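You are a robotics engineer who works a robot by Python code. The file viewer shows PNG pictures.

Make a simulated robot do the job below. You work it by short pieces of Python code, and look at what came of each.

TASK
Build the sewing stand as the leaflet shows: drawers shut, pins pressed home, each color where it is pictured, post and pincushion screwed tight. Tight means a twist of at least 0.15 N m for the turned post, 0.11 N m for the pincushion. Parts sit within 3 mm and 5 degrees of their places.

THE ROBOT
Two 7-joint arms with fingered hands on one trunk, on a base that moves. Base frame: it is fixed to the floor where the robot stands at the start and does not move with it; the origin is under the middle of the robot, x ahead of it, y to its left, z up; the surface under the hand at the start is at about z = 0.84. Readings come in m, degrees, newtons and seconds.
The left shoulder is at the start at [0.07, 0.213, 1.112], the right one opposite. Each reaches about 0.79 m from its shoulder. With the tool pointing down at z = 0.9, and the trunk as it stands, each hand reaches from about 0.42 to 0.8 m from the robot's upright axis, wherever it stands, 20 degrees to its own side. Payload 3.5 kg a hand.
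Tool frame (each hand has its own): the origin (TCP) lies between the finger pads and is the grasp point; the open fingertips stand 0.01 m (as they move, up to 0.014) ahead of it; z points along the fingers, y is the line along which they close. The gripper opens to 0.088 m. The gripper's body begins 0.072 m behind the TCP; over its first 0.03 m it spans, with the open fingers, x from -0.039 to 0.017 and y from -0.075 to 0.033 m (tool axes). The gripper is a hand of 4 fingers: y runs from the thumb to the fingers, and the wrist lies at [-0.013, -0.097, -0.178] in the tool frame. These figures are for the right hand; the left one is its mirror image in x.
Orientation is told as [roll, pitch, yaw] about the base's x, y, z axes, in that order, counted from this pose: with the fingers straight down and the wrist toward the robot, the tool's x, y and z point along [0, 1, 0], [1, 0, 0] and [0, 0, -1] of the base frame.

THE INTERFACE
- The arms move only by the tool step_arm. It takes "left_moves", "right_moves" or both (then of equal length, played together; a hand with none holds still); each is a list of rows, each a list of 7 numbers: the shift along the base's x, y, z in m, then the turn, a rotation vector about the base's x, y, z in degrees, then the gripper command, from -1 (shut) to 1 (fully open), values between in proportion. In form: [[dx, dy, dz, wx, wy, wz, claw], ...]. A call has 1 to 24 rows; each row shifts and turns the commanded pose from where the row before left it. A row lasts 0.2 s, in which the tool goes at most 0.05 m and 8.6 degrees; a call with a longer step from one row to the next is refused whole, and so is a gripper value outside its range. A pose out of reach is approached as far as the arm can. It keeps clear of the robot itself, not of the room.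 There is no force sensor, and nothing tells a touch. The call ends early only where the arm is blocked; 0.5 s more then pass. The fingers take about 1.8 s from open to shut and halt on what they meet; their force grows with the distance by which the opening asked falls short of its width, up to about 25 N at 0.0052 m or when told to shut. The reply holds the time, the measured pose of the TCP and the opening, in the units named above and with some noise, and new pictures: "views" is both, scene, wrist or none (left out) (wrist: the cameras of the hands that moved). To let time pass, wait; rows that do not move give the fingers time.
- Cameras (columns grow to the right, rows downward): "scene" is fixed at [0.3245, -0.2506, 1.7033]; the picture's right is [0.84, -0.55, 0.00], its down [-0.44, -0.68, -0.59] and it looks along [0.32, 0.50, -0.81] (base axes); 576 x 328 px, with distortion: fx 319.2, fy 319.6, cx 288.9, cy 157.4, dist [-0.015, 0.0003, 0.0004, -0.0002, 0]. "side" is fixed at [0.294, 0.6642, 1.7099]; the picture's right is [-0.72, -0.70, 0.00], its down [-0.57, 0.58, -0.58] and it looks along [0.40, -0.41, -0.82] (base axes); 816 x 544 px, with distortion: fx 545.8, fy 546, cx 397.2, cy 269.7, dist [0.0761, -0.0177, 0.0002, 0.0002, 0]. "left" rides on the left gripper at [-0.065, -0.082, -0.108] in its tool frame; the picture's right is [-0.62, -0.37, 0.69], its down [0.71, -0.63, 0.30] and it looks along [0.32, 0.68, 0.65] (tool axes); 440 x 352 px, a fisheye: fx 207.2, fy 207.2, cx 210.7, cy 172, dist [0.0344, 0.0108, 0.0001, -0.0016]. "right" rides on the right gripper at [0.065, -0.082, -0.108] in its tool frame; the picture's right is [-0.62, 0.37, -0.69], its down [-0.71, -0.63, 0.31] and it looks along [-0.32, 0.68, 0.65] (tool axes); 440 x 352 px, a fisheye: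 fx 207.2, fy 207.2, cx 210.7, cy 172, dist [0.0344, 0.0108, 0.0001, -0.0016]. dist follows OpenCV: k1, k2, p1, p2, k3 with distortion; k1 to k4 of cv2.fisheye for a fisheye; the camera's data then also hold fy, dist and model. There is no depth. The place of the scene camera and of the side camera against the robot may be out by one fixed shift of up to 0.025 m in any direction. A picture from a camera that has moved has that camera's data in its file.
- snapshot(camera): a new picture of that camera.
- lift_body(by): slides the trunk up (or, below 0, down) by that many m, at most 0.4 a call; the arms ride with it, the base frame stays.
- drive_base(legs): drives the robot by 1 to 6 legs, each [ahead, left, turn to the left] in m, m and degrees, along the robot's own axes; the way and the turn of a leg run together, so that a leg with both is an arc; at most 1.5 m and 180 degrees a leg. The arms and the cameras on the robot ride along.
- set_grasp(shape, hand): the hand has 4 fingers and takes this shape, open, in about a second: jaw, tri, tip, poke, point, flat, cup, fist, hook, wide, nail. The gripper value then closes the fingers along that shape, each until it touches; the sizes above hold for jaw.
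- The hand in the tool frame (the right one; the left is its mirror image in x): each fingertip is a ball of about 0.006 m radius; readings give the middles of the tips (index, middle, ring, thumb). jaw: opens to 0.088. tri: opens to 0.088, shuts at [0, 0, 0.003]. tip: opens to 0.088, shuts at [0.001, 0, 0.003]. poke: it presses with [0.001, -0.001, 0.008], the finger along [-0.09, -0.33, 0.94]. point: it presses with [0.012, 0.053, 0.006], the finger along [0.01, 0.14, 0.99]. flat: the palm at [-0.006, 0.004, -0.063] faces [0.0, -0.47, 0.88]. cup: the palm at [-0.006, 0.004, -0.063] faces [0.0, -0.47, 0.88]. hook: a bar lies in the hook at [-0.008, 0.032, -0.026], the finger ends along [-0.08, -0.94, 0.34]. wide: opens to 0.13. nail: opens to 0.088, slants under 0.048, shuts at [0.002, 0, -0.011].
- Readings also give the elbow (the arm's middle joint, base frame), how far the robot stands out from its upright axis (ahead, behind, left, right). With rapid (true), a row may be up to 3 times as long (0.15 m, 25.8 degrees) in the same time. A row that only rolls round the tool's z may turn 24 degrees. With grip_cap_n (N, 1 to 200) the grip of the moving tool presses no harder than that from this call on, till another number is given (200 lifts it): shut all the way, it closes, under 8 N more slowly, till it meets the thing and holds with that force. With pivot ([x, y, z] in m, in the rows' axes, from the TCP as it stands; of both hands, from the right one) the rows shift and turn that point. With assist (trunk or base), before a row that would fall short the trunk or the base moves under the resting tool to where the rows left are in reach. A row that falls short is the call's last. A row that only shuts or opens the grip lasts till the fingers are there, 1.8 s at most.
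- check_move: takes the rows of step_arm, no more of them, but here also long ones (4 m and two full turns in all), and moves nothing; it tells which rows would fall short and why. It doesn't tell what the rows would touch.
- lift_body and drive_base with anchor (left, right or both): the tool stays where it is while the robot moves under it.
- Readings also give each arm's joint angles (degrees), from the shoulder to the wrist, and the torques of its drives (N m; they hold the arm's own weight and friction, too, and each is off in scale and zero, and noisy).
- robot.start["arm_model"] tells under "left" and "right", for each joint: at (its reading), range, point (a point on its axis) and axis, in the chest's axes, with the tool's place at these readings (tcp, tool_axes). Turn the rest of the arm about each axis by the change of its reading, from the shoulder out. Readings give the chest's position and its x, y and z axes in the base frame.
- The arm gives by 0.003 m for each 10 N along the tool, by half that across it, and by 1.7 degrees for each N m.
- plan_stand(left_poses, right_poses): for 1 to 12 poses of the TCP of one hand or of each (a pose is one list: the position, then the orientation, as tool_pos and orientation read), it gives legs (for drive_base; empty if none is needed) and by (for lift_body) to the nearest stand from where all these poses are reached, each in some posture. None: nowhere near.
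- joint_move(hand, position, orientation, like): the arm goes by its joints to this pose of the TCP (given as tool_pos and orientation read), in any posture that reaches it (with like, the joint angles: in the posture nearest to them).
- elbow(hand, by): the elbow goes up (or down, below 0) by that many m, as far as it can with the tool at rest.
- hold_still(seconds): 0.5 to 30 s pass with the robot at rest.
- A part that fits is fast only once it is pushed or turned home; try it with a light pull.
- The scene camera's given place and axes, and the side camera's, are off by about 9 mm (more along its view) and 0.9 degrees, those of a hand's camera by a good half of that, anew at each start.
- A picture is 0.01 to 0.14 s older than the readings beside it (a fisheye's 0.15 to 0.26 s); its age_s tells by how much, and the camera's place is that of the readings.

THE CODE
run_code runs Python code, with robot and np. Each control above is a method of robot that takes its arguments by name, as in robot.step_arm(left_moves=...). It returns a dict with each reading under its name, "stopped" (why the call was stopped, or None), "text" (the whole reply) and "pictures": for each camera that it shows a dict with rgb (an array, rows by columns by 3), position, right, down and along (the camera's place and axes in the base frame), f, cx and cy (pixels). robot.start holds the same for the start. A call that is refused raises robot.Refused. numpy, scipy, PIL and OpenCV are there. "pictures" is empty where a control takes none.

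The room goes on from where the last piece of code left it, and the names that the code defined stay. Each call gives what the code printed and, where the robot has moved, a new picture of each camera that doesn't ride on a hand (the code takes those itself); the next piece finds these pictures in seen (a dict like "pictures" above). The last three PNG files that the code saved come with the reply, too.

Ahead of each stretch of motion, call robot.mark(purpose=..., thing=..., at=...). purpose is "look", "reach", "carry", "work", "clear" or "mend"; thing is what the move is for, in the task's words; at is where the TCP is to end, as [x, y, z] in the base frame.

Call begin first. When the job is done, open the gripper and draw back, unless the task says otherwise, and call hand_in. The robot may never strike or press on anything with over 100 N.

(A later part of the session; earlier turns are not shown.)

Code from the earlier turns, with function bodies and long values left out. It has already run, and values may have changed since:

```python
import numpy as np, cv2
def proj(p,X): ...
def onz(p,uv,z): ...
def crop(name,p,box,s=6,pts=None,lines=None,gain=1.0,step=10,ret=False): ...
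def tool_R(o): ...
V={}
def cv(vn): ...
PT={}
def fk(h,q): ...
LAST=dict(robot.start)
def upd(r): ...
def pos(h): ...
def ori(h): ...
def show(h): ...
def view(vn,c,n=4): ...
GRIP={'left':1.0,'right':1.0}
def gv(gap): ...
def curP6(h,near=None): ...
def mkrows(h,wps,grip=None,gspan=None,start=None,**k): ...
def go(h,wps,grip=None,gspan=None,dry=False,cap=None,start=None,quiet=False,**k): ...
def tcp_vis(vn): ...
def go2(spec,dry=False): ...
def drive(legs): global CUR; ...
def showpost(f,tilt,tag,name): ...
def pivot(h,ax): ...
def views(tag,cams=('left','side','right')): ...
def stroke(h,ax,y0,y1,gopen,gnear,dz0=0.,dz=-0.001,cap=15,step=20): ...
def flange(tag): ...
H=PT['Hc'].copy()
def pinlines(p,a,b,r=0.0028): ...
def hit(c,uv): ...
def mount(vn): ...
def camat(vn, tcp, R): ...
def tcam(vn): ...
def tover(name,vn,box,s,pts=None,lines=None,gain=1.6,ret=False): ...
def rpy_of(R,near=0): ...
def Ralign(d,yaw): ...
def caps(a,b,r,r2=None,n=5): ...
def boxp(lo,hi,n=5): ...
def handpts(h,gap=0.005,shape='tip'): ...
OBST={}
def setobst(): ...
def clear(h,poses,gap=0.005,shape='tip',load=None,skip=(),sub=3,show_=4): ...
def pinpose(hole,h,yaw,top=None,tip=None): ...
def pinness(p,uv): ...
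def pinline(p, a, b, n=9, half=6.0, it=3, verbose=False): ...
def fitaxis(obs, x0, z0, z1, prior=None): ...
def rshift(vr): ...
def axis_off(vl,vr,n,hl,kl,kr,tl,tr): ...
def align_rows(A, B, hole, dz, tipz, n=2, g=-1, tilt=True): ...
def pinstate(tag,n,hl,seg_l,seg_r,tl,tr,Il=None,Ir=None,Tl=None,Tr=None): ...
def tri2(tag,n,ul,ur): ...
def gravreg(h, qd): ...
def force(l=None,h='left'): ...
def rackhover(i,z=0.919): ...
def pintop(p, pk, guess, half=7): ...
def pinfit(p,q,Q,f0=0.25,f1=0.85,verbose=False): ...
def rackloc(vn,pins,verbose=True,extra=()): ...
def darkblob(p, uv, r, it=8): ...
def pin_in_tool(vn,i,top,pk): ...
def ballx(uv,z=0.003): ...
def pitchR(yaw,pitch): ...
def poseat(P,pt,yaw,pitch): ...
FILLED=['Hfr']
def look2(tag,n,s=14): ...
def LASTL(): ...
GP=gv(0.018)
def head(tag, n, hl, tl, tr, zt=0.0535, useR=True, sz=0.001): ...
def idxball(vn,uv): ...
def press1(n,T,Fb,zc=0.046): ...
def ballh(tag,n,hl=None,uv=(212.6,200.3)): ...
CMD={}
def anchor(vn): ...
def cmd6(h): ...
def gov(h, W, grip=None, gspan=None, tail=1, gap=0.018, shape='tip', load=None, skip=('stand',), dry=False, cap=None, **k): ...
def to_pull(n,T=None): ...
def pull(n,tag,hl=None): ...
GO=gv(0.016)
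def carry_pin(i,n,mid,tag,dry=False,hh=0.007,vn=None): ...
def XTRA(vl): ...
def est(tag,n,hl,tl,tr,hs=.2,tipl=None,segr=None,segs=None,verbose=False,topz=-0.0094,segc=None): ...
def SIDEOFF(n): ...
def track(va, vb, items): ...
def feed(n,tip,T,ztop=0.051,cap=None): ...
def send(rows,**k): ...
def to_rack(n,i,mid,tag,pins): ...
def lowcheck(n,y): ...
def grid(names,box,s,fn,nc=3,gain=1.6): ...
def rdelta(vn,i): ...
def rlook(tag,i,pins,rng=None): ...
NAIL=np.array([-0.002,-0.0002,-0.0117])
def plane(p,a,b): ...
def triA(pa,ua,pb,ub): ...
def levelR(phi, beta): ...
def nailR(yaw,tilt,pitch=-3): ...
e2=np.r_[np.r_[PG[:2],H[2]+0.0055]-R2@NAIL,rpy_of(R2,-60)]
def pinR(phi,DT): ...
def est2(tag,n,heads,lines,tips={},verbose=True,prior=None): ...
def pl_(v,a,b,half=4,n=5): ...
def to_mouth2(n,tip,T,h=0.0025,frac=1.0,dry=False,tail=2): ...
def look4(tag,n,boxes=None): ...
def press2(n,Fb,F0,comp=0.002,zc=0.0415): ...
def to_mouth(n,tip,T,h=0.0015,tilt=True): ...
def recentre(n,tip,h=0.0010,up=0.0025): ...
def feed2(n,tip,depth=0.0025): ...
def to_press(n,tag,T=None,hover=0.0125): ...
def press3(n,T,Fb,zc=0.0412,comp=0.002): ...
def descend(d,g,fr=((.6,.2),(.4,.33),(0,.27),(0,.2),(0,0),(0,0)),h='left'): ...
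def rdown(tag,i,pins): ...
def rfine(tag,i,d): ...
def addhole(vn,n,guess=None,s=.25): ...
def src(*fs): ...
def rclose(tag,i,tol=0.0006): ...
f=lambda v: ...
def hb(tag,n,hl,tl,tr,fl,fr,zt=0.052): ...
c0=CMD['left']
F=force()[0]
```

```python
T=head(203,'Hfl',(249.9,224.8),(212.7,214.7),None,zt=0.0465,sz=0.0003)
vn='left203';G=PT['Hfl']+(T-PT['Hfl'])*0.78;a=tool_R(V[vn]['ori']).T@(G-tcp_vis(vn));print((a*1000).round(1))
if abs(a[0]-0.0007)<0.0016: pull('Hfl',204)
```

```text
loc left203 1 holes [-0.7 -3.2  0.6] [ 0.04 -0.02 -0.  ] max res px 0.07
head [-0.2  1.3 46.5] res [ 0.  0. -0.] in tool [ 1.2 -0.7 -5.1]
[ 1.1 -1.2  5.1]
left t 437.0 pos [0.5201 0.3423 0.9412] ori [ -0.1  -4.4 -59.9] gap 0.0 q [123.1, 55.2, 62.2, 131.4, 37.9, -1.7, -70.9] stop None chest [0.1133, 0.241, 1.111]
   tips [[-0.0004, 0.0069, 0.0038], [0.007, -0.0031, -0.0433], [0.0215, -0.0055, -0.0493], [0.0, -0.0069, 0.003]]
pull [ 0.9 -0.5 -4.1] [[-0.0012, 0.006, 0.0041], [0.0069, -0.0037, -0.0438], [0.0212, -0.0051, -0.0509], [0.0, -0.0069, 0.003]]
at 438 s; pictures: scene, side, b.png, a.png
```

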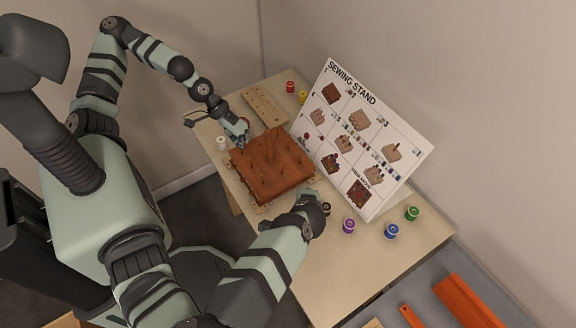

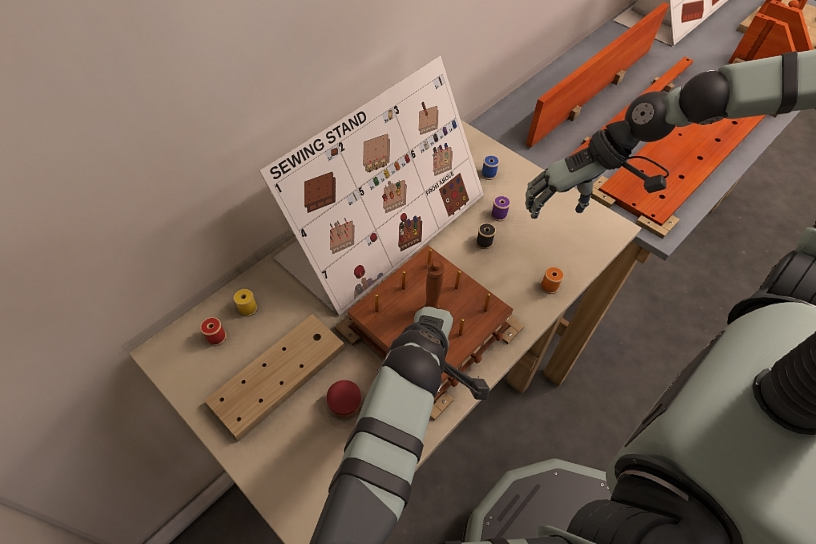

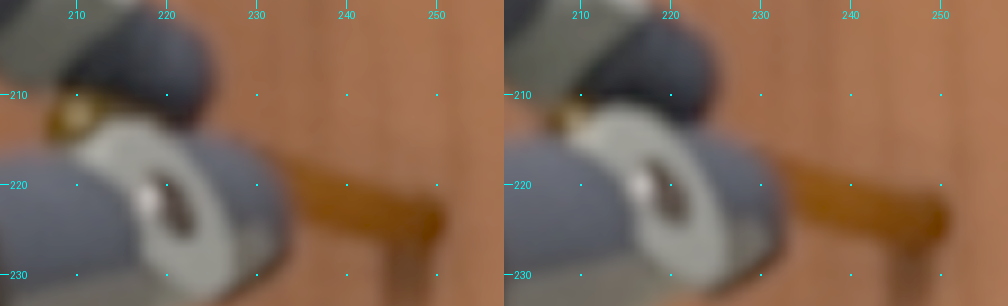

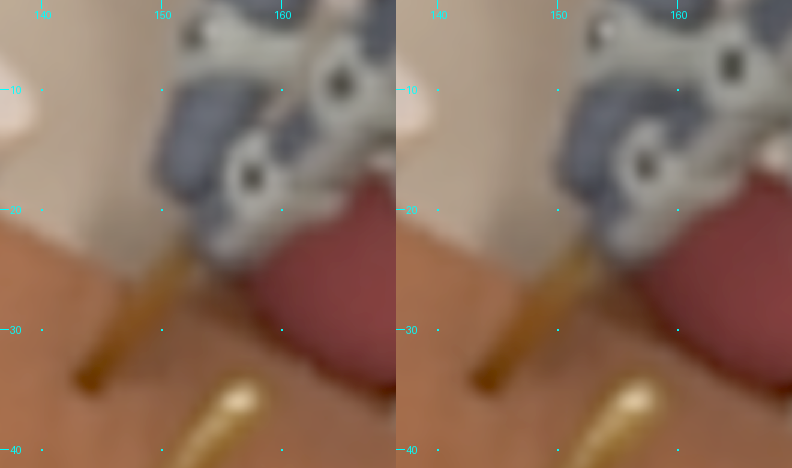

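```python
FP=np.array([[0.7175,0.834,0.003],[0.727,0.898,0.003]])
out=[]
for k,p in V.items():
    if not k.startswith(('left','scene','side')): continue
    try: c=cv(k)
    except Exception as e: continue
    uv=proj(c,FP);X=FP.mean(0);d=X-c['position'];hit=c['position']+d*(0.84-c['position'][2])/d[2]
    Hh,Ww=p['rgb'].shape[:2]
    if (0<uv[:,0]).all() and (uv[:,0]<Ww).all() and (0<uv[:,1]).all() and (uv[:,1]<Hh).all() and (hit[1]>0.68 or hit[0]<0.43): out.append((k,uv.round().tolist(),c['position'].round(2).tolist()))
for o in out: print(o)
view('sceneF','scene',8);view('sideF','side',8)
sc=cv('sceneF')
L=[proj(sc,[[x,0.95,0] for x in np.linspace(-0.2,0.93,10)]),proj(sc,[[0.111+0.27*np.cos(a),0.243+0.27*np.sin(a),0.0] for a in np.linspace(0,6.3,30)]),proj(sc,[[0.111+0.27*np.cos(a),0.5+0.27*np.sin(a),0.0] for a in np.linspace(0,6.3,30)])]
crop('a.png',V['sceneF'],(0,0,330,328),4,gain=1.5,lines=L,step=20)
```

```text
('left114', [[346.0, 237.0], [335.0, 245.0]], [0.5, 0.75, 1.09])
('left115', [[346.0, 237.0], [335.0, 245.0]], [0.5, 0.75, 1.09])
at 438 s; pictures: a.png
```

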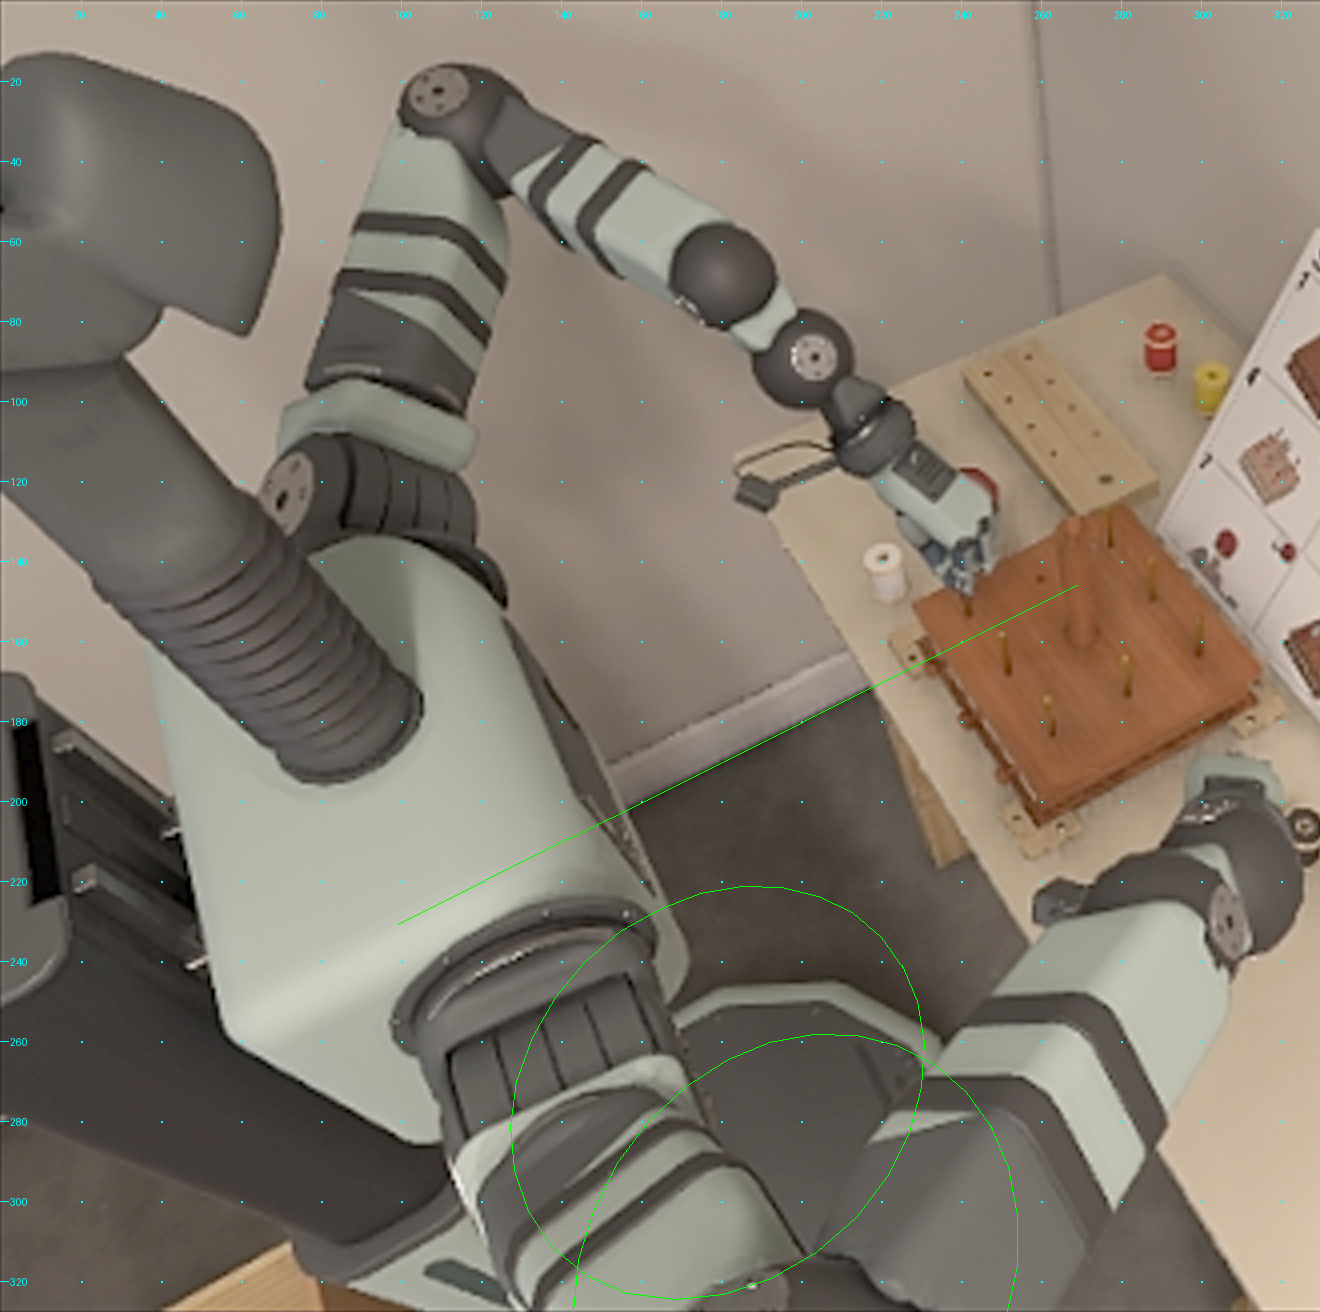

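```python
c=cv('left114')
L=[proj(c,[[x,0.95,0] for x in np.linspace(-0.2,0.93,20)]),proj(c,[[0.111+0.27*np.cos(a),0.5+0.27*np.sin(a),0.0] for a in np.linspace(0,6.3,30)])]
crop('a.png',V['left114'],(0,0,440,352),3,gain=1.6,lines=L,step=20,pts=proj(c,FP))
crop('b.png',V['left114'],(315,215,375,265),16,gain=1.8)
q=np.radians(LAST['left_joint angles']);x,R,ps,axs=fk('left',q);ch=np.array(LAST['chest position'])
print((ps+ch).round(3),(x+ch).round(3),LAST['left_elbow'],LAST['stands out'])
print([np.linalg.norm(ps[i+1]-ps[i]).round(3) for i in range(6)])
```

```text
[[0.182 0.385 1.111]
 [0.181 0.453 1.111]
 [0.224 0.525 1.14 ]
 [0.347 0.68  1.205]
 [0.447 0.483 1.168]
 [0.473 0.443 1.115]
 [0.492 0.411 1.074]] [0.518 0.341 0.945] [0.3471, 0.6823, 1.2027] [0.483, 0.265, 0.511, 0.498]
[np.float64(0.068), np.float64(0.089), np.float64(0.209), np.float64(0.223), np.float64(0.072), np.float64(0.055)]
at 438 s; pictures: a.png, b.png
```

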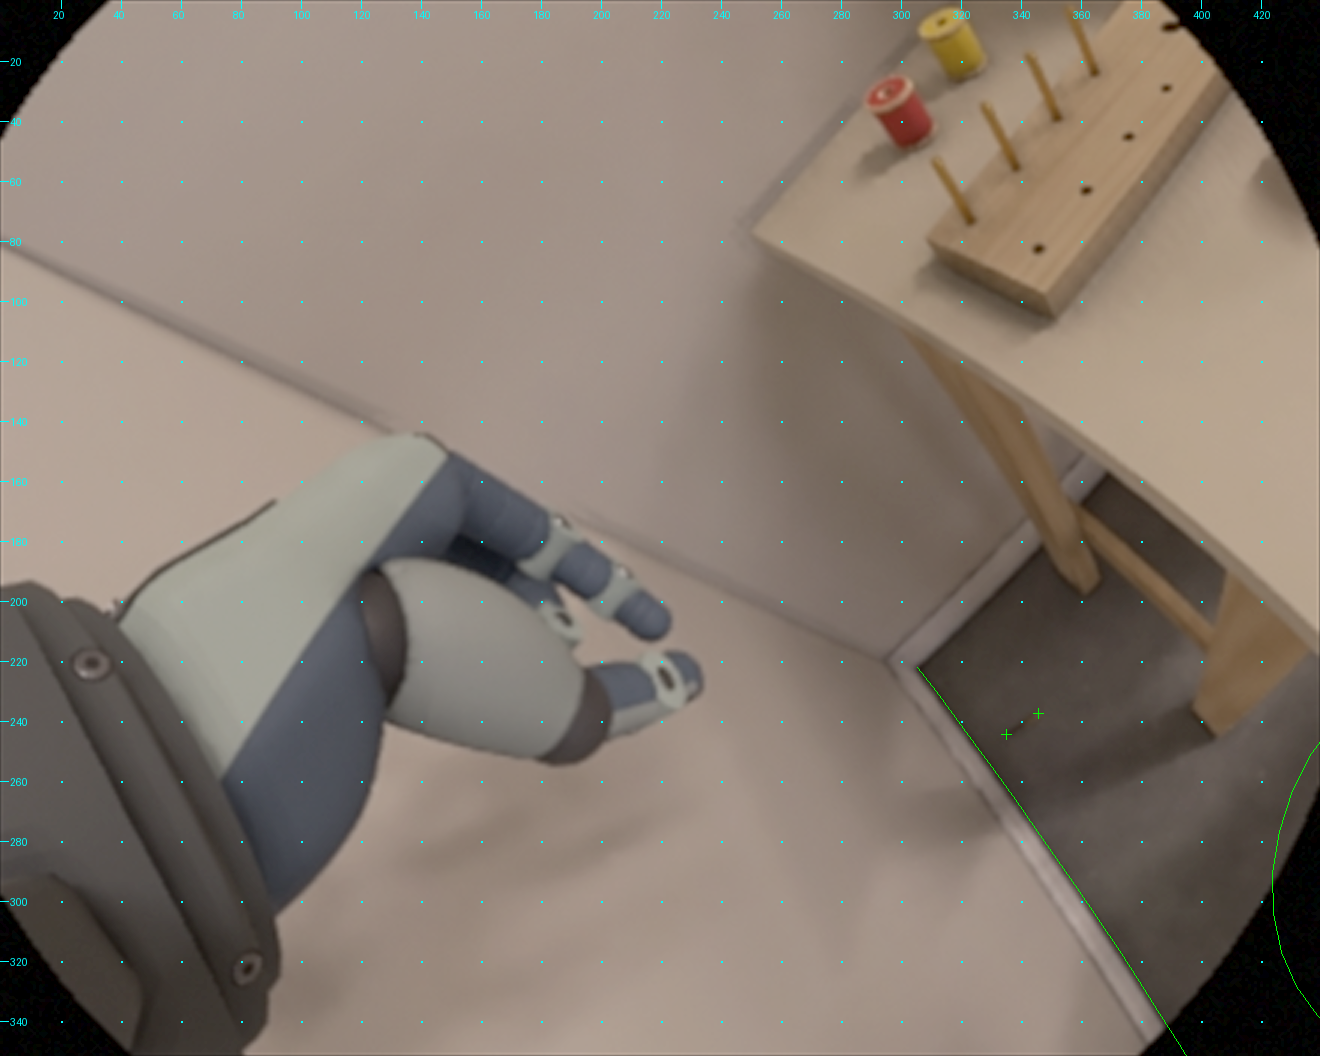

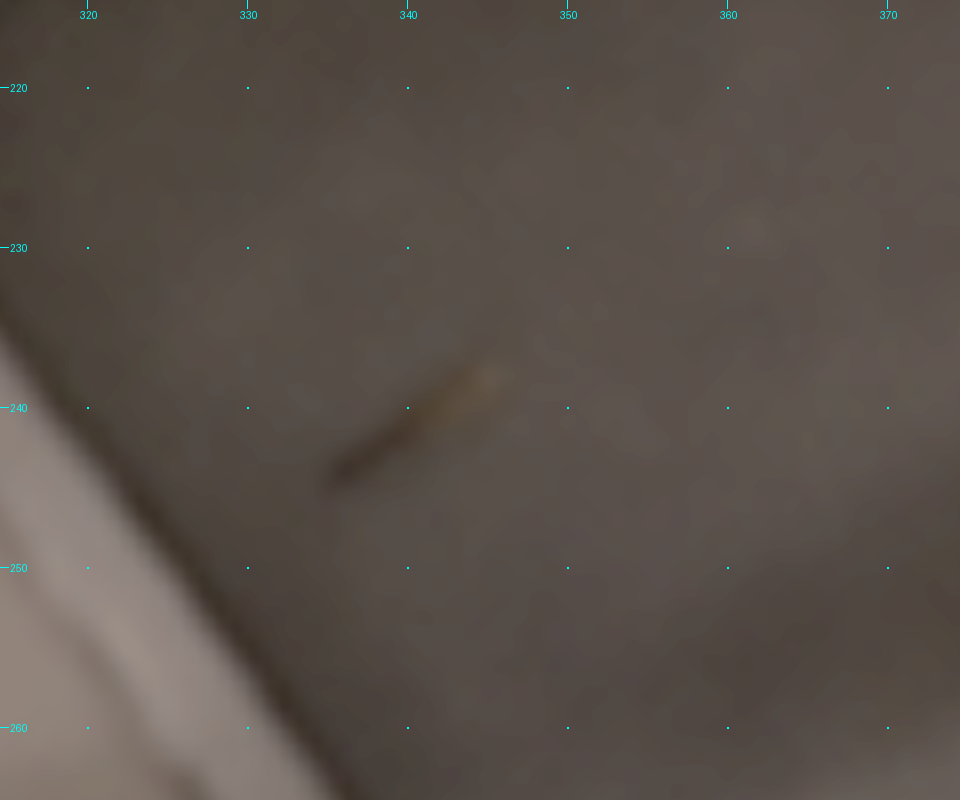

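```python
sc=cv('sceneF')
for uv in[(73,310),(41,327),(80,327)]:
    print(uv,[onz(sc,np.array(uv,float),z).round(2).tolist() for z in(0,0.2,0.45,0.84)])
crop('a.png',robot.start['pictures']['scene'],(0,150,400,328),3,gain=1.5,step=20)
crop('b.png',robot.start['pictures']['side'],(300,150,816,544),2,gain=1.5,step=50)
for k in('left114','left186','left190'):
    s=V[k]['state'];print(k,s['left_tool_pos'],s['left_orientation'],s['left_elbow'],s['robot x, y, heading'],s['stands out'])
s=robot.start;print(s['left_tool_pos'],s['right_tool_pos'],s['right_elbow'],s['stands out'])
```

```text
(73, 310) [[-0.42, 0.59, 0.0], [-0.33, 0.49, 0.2], [-0.22, 0.37, 0.45], [-0.06, 0.18, 0.84]]
(41, 327) [[-0.56, 0.6, 0.0], [-0.46, 0.5, 0.2], [-0.33, 0.37, 0.45], [-0.13, 0.18, 0.84]]
(80, 327) [[-0.4, 0.49, 0.0], [-0.32, 0.41, 0.2], [-0.21, 0.3, 0.45], [-0.05, 0.13, 0.84]]
left114 [0.5858, 0.8161, 0.9873] [-0.1, -4.5, -0.4] [0.2258, 0.7421, 1.1531] [0.1114, 0.2429, -0.1] [0.509, 0.265, 0.631, 0.496]
left186 [0.7271, 0.5767, 0.9203] [0.2, -4.5, -0.2] [0.3614, 0.675, 1.1871] [0.1114, 0.2429, -0.1] [0.651, 0.265, 0.509, 0.497]
left190 [0.73, 0.5745, 0.8963] [0.2, -4.5, -0.2] [0.3721, 0.6724, 1.1751] [0.1114, 0.2429, -0.1] [0.649, 0.265, 0.507, 0.498]
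[0.38, 0.4408, 1.1802] [0.4611, 0.0041, 1.1709] [0.1865, -0.2029, 1.3844] [0.525, 0.265, 0.495, 0.278]
at 438 s; pictures: a.png, b.png
```

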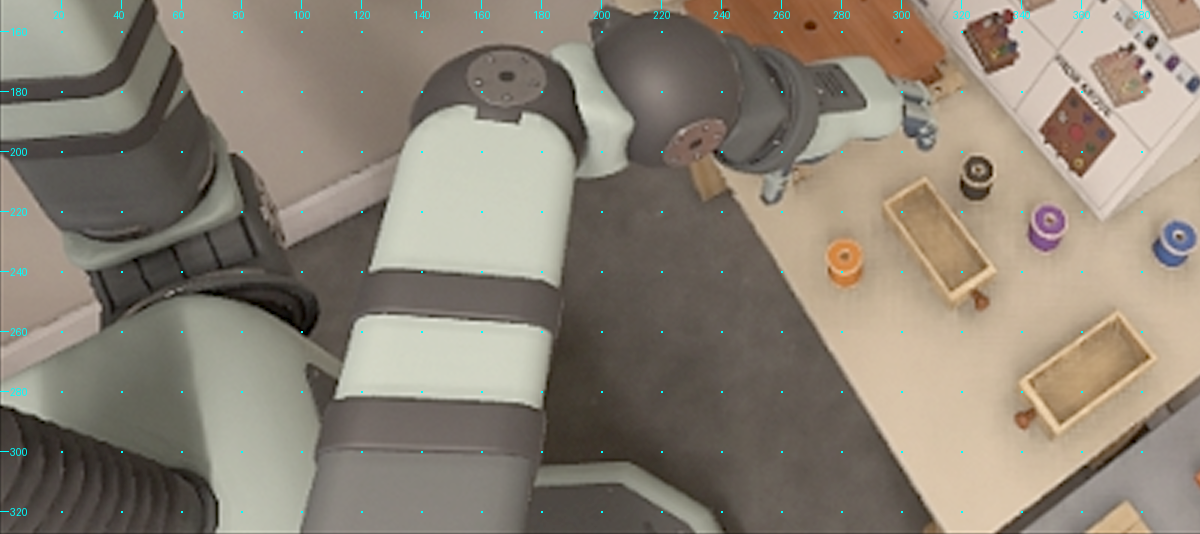

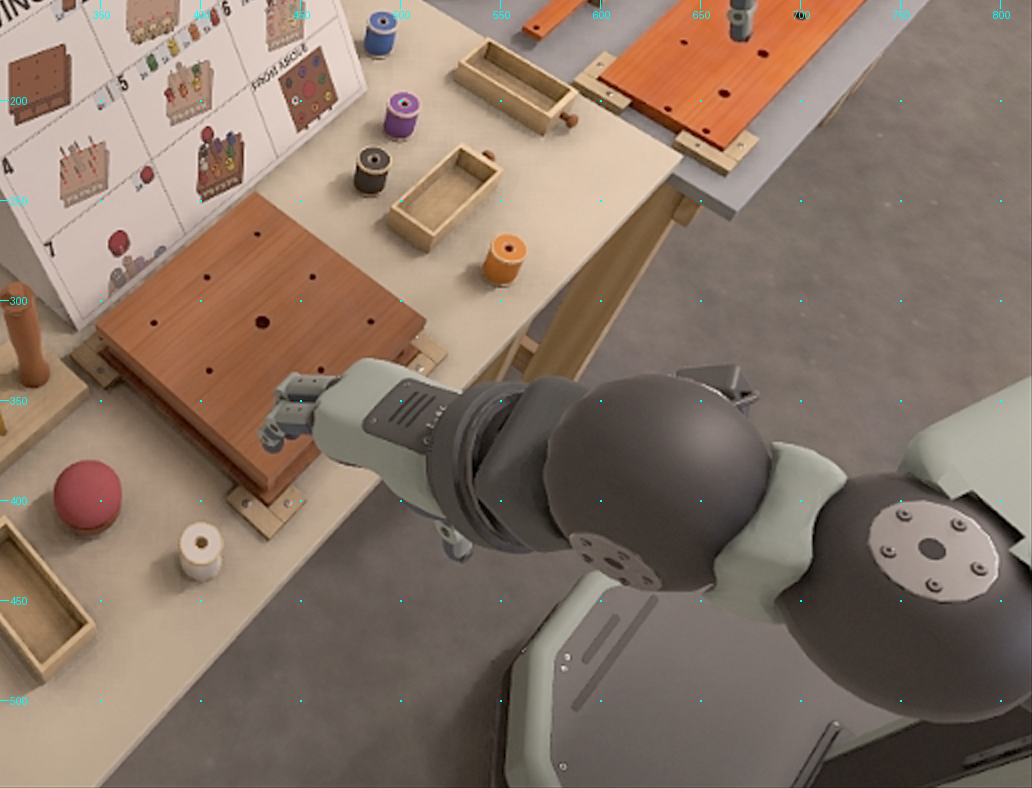

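```python
if 'Hfl' not in FILLED: FILLED.append('Hfl')
OBST['Pfl']=(PT['Hfl'][:2],0.0035,H[2]+0.051);OBST.pop('Q2',None)
s=curP6('left');o=rpy_of(nailR(-8.5,-12),-8.5);print(s.round(3),o, nailR(-8.5,-12).round(2))
WL=[s+[0,0,0.055,0,0,0],np.r_[0.58,0.47,1.0,s[3:]+(o-s[3:])*0.5],np.r_[0.691,0.673,0.965,o]]
r=curP6('right');WR=[np.r_[0.46,-0.11,1.0,r[3:]],np.r_[0.30,-0.16,1.0,r[3:]]]
g0=GRIP['left'];GRIP['left']=GO
rows,poses=mkrows('left',WL,rad=[0.025,0.05]);clear('left',poses,gap=0.016,skip=('stand','Pfl'))
go2({'left':(WL,dict(rad=[0.025,0.05])),'right':(WR,dict(rad=0.06))},dry=True);GRIP['left']=g0;print(GRIP)
```

```text
[  0.519   0.341   0.943  -0.1    -4.3   -59.8  ] [12.016  -2.9344 -9.1243] [[ 0.14  0.99  0.08]
 [ 0.97 -0.16  0.2 ]
 [ 0.21  0.05 -0.98]]
clear [('Pfm', 34, 0.0, [0.0, 0.03, -0.016]), ('post', 41, 0.0, [0.0, 0.035, -0.033]), ('stud', 49, 0.0, [0.0, 0.035, -0.033]), ('Pbl', 83, 0.0, [0.033, 0.037, -0.01])]
13 every row is in reach
left fingertips at the last pose, as now bent (base frame): [[0.698, 0.672, 0.962], [0.686, 0.672, 1.01], [0.685, 0.684, 1.02], [0.685, 0.675, 0.963]]
right fingertips at the last pose, as now bent (base frame): [[0.321, -0.126, 0.996], [0.332, -0.135, 0.996], [0.343, -0.145, 0.999], [0.274, -0.19, 0.997]]
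{'left': -1, 'right': 0.5000000000000002}
at 438 s; pictures: scene, side
```

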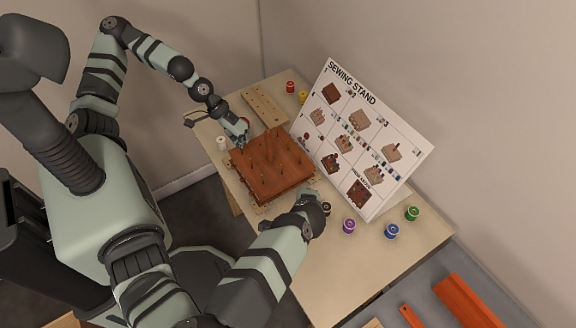

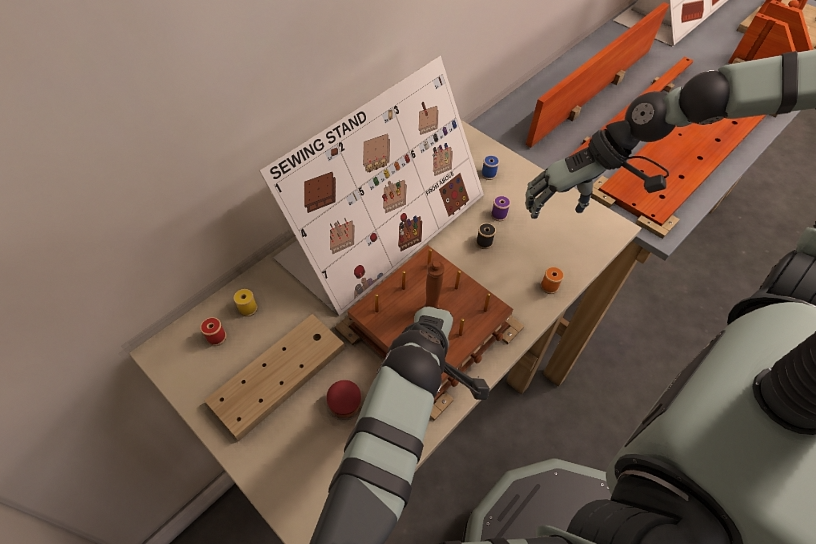

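```python
robot.mark(purpose='clear',thing='pin',at=[0.52,0.342,0.99])
send({'left':[[0,0,0,0,0,0,GO]]})
robot.mark(purpose='mend',thing='pin that fell to the floor',at=[0.72,0.845,0.02])
s=curP6('left');WL[0]=s+[0,0,0.055,0,0,0]
go2({'left':(WL,dict(rad=[0.025,0.05])),'right':(WR,dict(rad=0.06))})
print(LAST['left_elbow'],LAST['right_elbow'],LAST['stands out'])
views(206,('left',));crop('a.png',V['left206'],(0,0,440,352),2,gain=1.5,step=40)
```

```text
left t 443.8 pos [0.691  0.674  0.9666] ori [12.  -2.6 -9.6] gap 0.0157 q [128.2, 63.0, 52.6, 86.1, 51.4, 1.9, -80.5] stop None chest [0.1118, 0.2419, 1.1094]
   err mm [0.  1.  1.6]
right t 443.8 pos [ 0.3004 -0.1608  1.0005] ori [-0.2  0.  50.1] gap 0.0655 q [81.5, 133.3, 126.1, 131.4, 75.8, -50.2, -123.3] stop None chest [0.1118, 0.2419, 1.1094]
   err mm [ 0.4 -0.8  0.5]
[0.3121, 0.7088, 1.1923] [-0.0037, -0.2013, 1.1555] [0.613, 0.265, 0.534, 0.536]
at 444 s; pictures: scene, side, a.png
```

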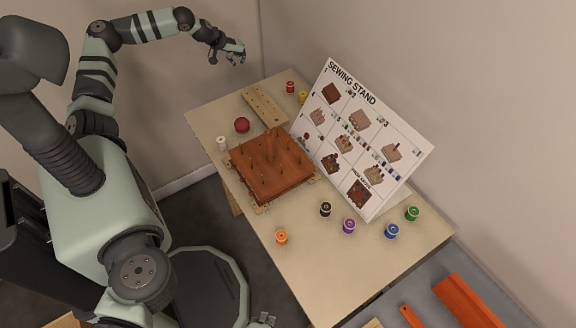

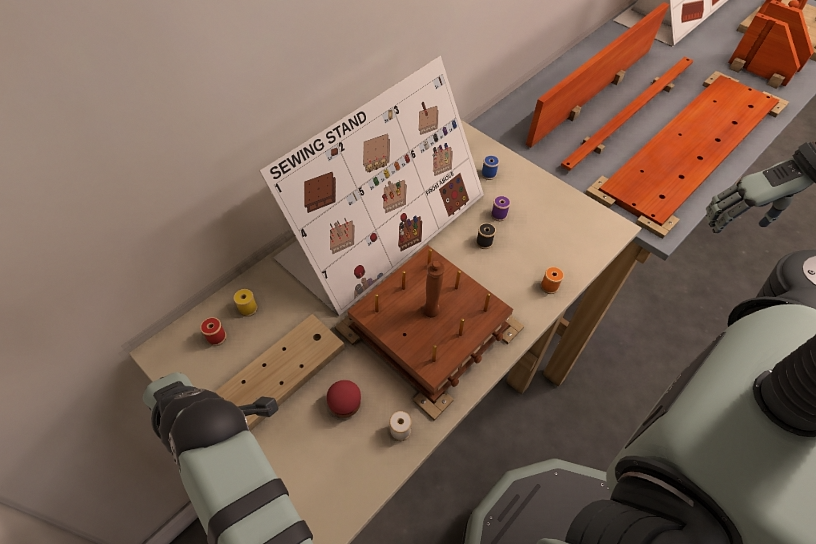

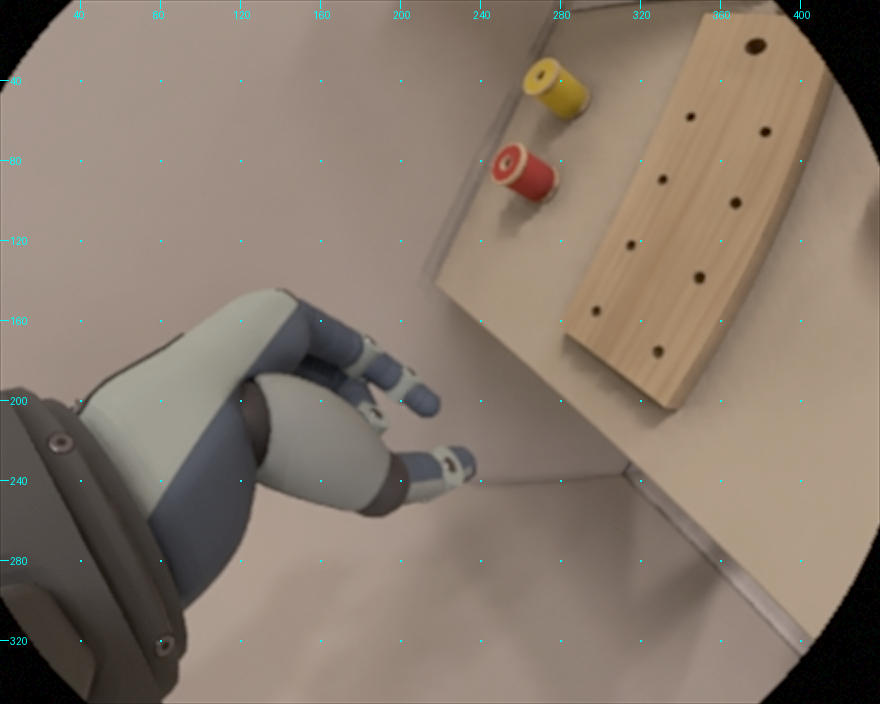

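```python
c=cv('left206');print('table',[onz(c,np.array(u,float),0.841).round(3).tolist() for u in[(217.5,142),(312,229),(402,320)]])
c=cv('left114');print('skirt foot',[onz(c,np.array(u,float),0.0).round(3).tolist() for u in[(305.5,222),(350,282),(386,340)]])
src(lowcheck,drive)
robot.mark(purpose='mend',thing='pin that fell to the floor',at=[0.72,0.845,0.02])
drive([[0.028,0.143,0]]);print(LAST['left_elbow'],LAST['right_elbow'],LAST['stands out'])
views(207,('left',));crop('a.png',V['left207'],(0,0,440,352),3,gain=1.6,step=20,pts=proj(cv('left207'),FP))
```

```text
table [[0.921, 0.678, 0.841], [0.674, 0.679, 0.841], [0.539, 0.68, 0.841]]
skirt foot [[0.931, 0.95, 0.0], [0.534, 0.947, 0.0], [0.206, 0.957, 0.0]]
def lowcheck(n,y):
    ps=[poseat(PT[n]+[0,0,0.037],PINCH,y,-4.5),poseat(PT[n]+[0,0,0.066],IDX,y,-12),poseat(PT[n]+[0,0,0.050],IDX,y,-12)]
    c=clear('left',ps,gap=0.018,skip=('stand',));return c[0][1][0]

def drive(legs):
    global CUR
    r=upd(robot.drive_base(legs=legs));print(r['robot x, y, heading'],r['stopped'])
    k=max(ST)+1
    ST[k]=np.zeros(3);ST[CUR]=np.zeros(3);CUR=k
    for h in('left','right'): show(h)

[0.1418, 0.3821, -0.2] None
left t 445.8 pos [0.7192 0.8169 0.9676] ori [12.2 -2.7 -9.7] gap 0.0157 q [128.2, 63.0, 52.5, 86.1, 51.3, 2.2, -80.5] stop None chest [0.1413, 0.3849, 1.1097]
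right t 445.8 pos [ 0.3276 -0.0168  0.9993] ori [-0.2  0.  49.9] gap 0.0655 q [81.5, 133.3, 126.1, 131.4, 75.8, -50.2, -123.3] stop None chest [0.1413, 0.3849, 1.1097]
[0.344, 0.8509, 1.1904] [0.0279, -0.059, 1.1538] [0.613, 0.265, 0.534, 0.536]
at 446 s; pictures: scene, side, a.png
```

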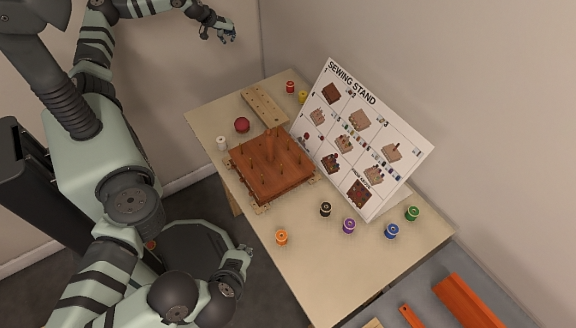

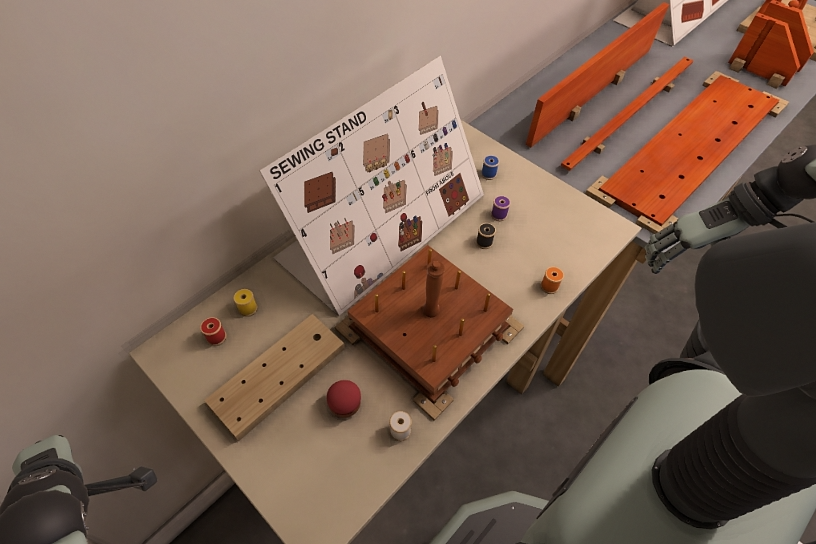

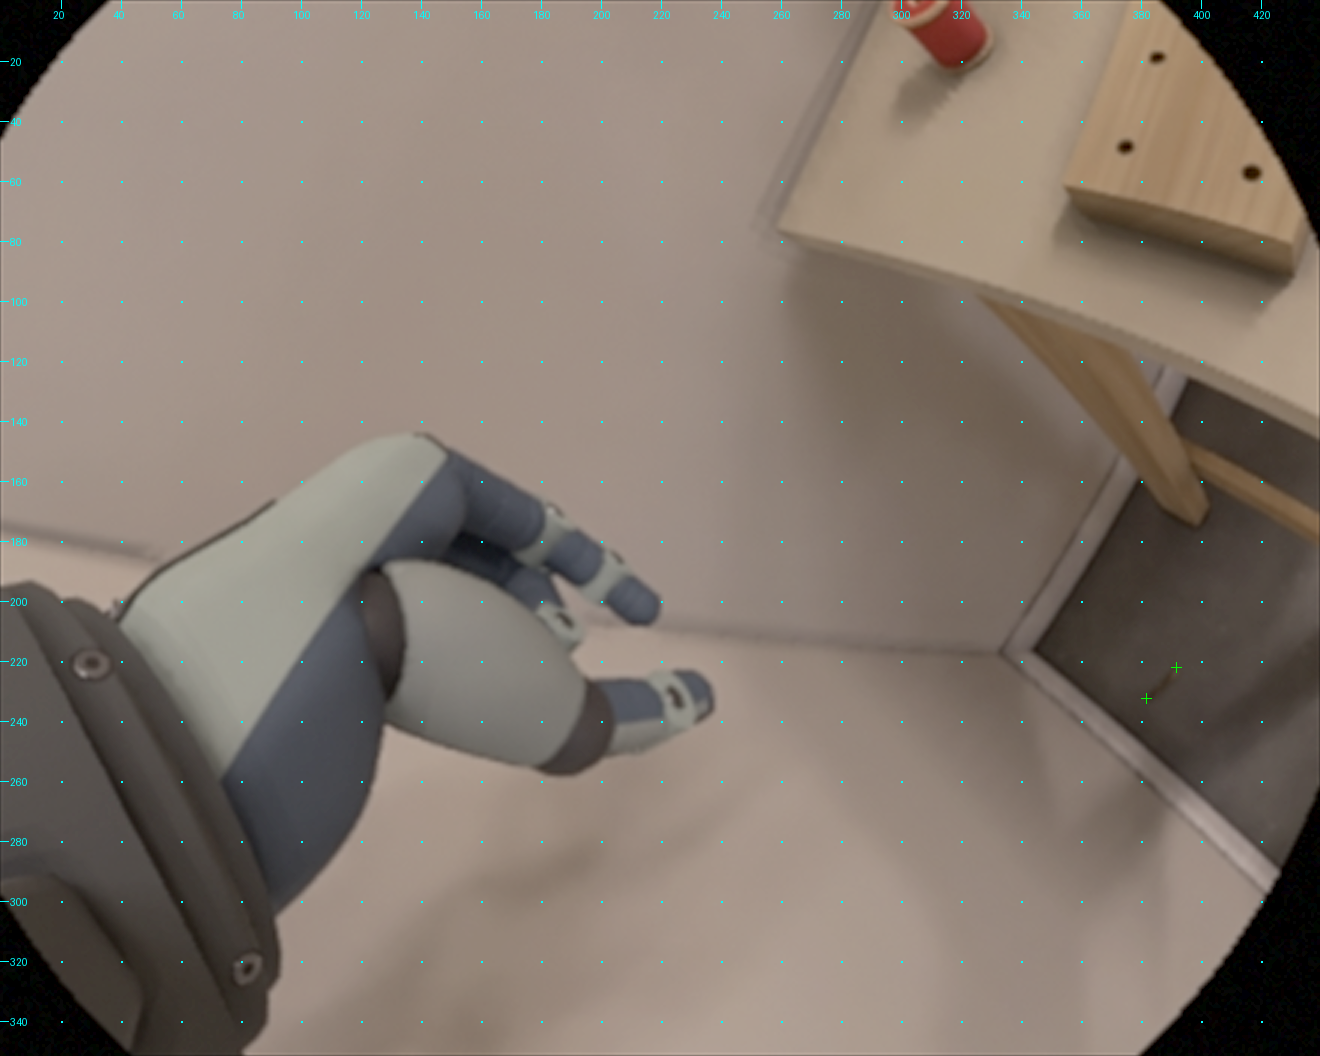

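```python
view('side207','side',4);view('scene207','scene',4);sd=cv('side207');sc=cv('scene207')
print('table front',[onz(sd,np.array(u,float),0.841).round(3).tolist() for u in[(640,228),(520,355),(350,540)]],[onz(sc,np.array(u,float),0.841).round(3).tolist() for u in[(184,114),(312,327)]])
print('head front',[onz(sd,np.array((696,290.)),z).round(3).tolist() for z in(1.3,1.4,1.5,1.55)])
print('trunk front',[onz(sd,np.array((548,505.)),z).round(3).tolist() for z in(0.9,1.0,1.1)])
ch=np.array(LAST['chest position'])
for h in('left','right'):
    x,R,ps,axs=fk(h,np.radians(LAST[h+'_joint angles']));print(h,(ps+ch).round(3).tolist())
    P=handpts(h,0.065 if h=='right' else 0.088,'jaw');W=pos(h)+P[:,:3]@tool_R(ori(h)).T;print('  hand x max',(W[:,0]+P[:,3]).max().round(3),'y',(W[:,1]-P[:,3]).min().round(3),(W[:,1]+P[:,3]).max().round(3),'z min',(W[:,2]-P[:,3]).min().round(3))
print(LAST['trunk travel left (down, up)'])
```

```text
table front [[0.437, -0.2, 0.841], [0.435, 0.203, 0.841], [0.433, 0.607, 0.841]] [[0.439, 0.665, 0.841], [0.43, -0.18, 0.841]]
head front [[0.288, 0.29, 1.3], [0.288, 0.382, 1.4], [0.289, 0.475, 1.5], [0.289, 0.522, 1.55]]
trunk front [[0.262, 0.391, 0.9], [0.266, 0.425, 1.0], [0.269, 0.459, 1.1]]
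left [[0.209, 0.529, 1.11], [0.209, 0.596, 1.11], [0.24, 0.675, 1.135], [0.341, 0.849, 1.193], [0.561, 0.809, 1.196], [0.608, 0.811, 1.141], [0.644, 0.815, 1.1]]
  hand x max 0.785 y 0.722 0.856 z min 0.956
right [[0.209, 0.238, 1.11], [0.209, 0.171, 1.11], [0.149, 0.106, 1.118], [0.028, -0.06, 1.153], [0.237, -0.072, 1.233], [0.275, -0.099, 1.178], [0.297, -0.074, 1.134]]
  hand x max 0.383 y -0.141 0.03 z min 0.99
[-0.672, 0.168]
at 446 s; pictures: none, as the robot has not moved
```

```python
r=upd(robot.set_grasp(shape='nail',hand='left'));GRIP['left']=1
r=upd(robot.lift_body(by=-0.36));print(r['stopped'],r['chest position']);show('left');show('right')
if r['stopped'] is None:
    r=upd(robot.lift_body(by=-0.30));print(r['stopped'],r['chest position']);show('left');show('right')
print(LAST['left_elbow'],LAST['right_elbow'],LAST['stands out'],force()[0])
views(208,('left',));crop('a.png',V['left208'],(0,0,440,352),2,gain=1.6,step=20,pts=proj(cv('left208'),FP))
u=proj(cv('left208'),FP.mean(0))[0].astype(int);crop('b.png',V['left208'],(u[0]-30,u[1]-25,u[0]+30,u[1]+25),16,gain=2.0)
```

```text
None [0.1412, 0.3847, 0.7494]
left t 451.6 pos [0.7201 0.8174 0.6078] ori [12.2 -2.7 -9.7] gap 0.0865 q [128.2, 62.8, 52.7, 85.9, 51.4, 2.1, -80.5] stop None chest [0.1412, 0.3847, 0.7494]
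right t 451.6 pos [ 0.3285 -0.0175  0.6411] ori [-0.2 -0.1 49.8] gap 0.0655 q [81.4, 133.3, 126.3, 131.3, 75.8, -50.4, -123.2] stop None chest [0.1412, 0.3847, 0.7494]
None [0.1406, 0.3843, 0.451]
left t 455.7 pos [0.7197 0.8168 0.307 ] ori [12.2 -2.7 -9.7] gap 0.0865 q [127.7, 63.0, 52.8, 85.9, 51.1, 2.3, -80.6] stop None chest [0.1406, 0.3843, 0.451]
right t 455.7 pos [ 0.3287 -0.0174  0.3397] ori [-0.3 -0.1 49.8] gap 0.0655 q [81.7, 133.2, 125.8, 131.5, 75.7, -50.0, -123.2] stop None chest [0.1406, 0.3843, 0.451]
[0.3457, 0.8497, 0.5308] [0.0268, -0.0589, 0.4936] [0.635, 0.265, 0.534, 0.536] [-0.5  0.4  0.4]
at 456 s; pictures: scene, side, a.png, b.png
```

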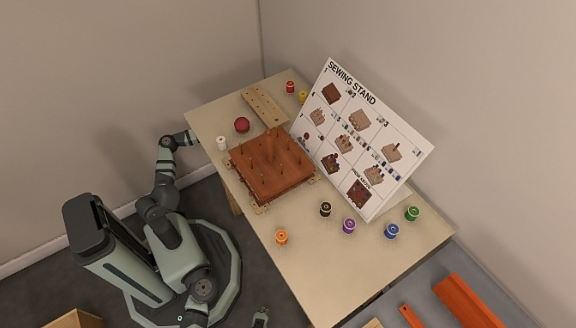

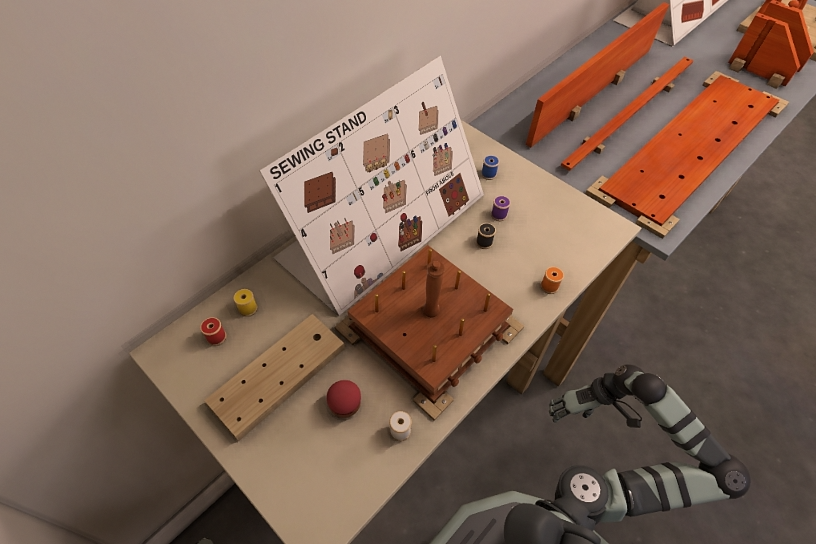

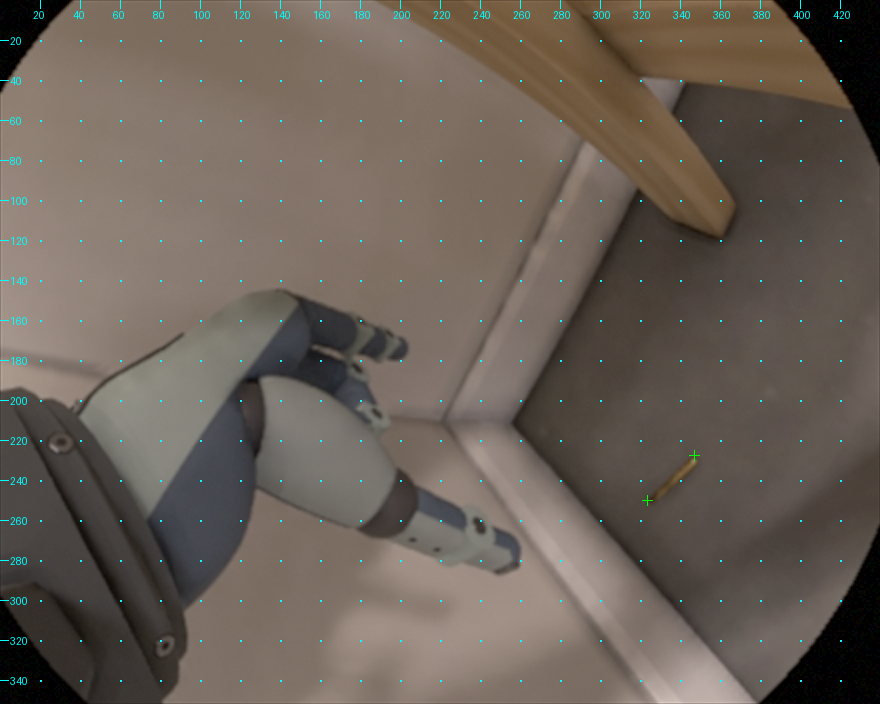

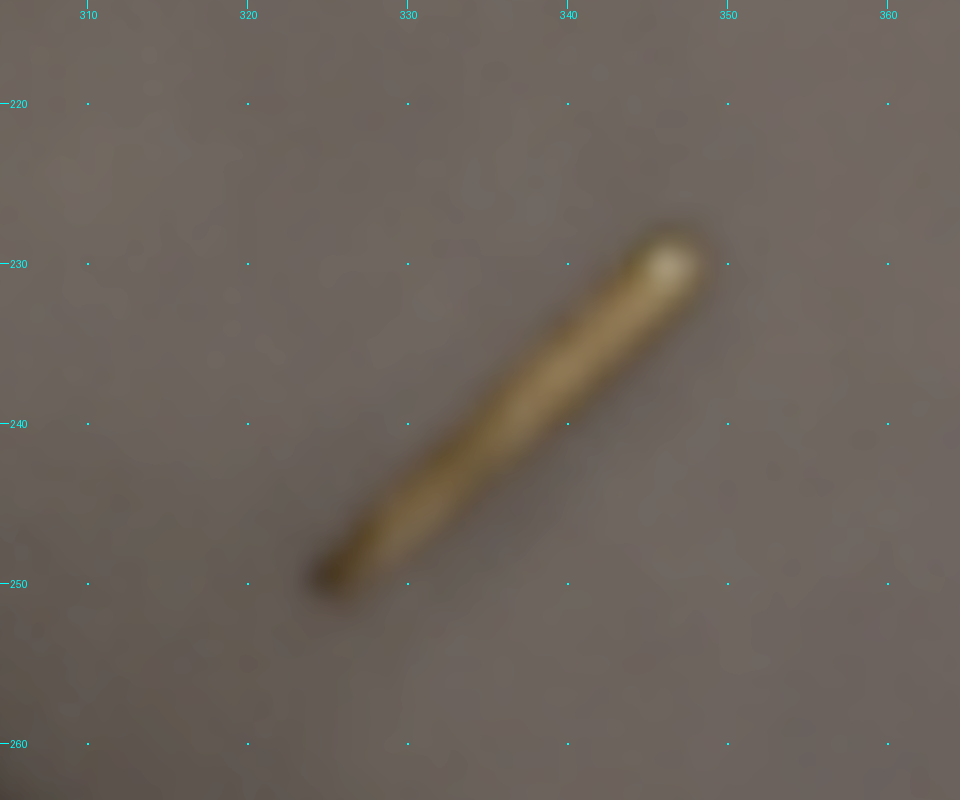

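```python
c=cv('left208');A=onz(c,np.array([346.3,230.3]),0.003);B=onz(c,np.array([325.4,249.4]),0.003);d=(B-A)/np.linalg.norm(B-A)
yaw=np.degrees(np.arctan2(-d[0],d[1]));print(A.round(4),B.round(4),np.linalg.norm(B-A).round(4),yaw,tcp_vis('left208').round(4))
print([k for k in V if k.startswith('left') and V[k]['state'].get('left_shape')=='nail'])
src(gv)
R=nailR(yaw,-12);G=A+d*0.010
e=np.r_[G+[0,0,0.05]-R@NAIL,rpy_of(R,yaw)];e2=np.r_[G+[0,0,0.003]-R@NAIL,rpy_of(R,yaw)];print(e.round(4))
go('left',[e,e2],grip=gv(0.017),dry=True)
```

```text
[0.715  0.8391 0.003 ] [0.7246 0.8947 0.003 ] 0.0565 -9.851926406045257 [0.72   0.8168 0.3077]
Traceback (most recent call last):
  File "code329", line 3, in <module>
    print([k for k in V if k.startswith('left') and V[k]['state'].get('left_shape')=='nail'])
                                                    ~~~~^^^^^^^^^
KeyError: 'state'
at 456 s; pictures: none, as the robot has not moved
```

```python
NV=[k for k in V if k.startswith('left') and V[k].get('state',{}).get('left_shape')=='nail'];print(NV)
print([(k,V[k]['state']['left_finger_gap']) for k in NV], gv(0.017))
R=nailR(yaw,-12);G=A+d*0.010
e=np.r_[G+[0,0,0.05]-R@NAIL,rpy_of(R,yaw)];e2=np.r_[G+[0,0,0.003]-R@NAIL,rpy_of(R,yaw)];print(e.round(4))
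go('left',[e,e2],grip=gv(0.017),dry=True)
grid(NV[:8],(190,180,280,270),4,'a.png',nc=4)
```

```text
['left124', 'left125', 'left126', 'left127', 'left128', 'left129', 'left130', 'left131', 'left132', 'left133', 'left134', 'left135', 'left136', 'left137', 'left138', 'left139', 'left140', 'left141', 'left208']
[('left124', 0.0168), ('left125', 0.0171), ('left126', 0.0024), ('left127', 0.0002), ('left128', 0.0), ('left129', 0.014), ('left130', 0.0093), ('left131', 0.0), ('left132', 0.0175), ('left133', 0.0053), ('left134', 0.0018), ('left135', 0.0013), ('left136', 0.0016), ('left137', 0.0016), ('left138', 0.0016), ('left139', 0.0016), ('left140', 0.0015), ('left141', 0.0), ('left208', 0.0865)] -0.6136363636363635
[  0.7182   0.8531   0.042   12.016   -2.9344 -10.4762]
10 every row is in reach
left fingertips at the last pose, as now bent (base frame): [[0.767, 0.845, -0.004], [0.713, 0.852, 0.036], [0.712, 0.865, 0.044], [0.669, 0.862, -0.008]]
at 456 s; pictures: scene, side, a.png
```

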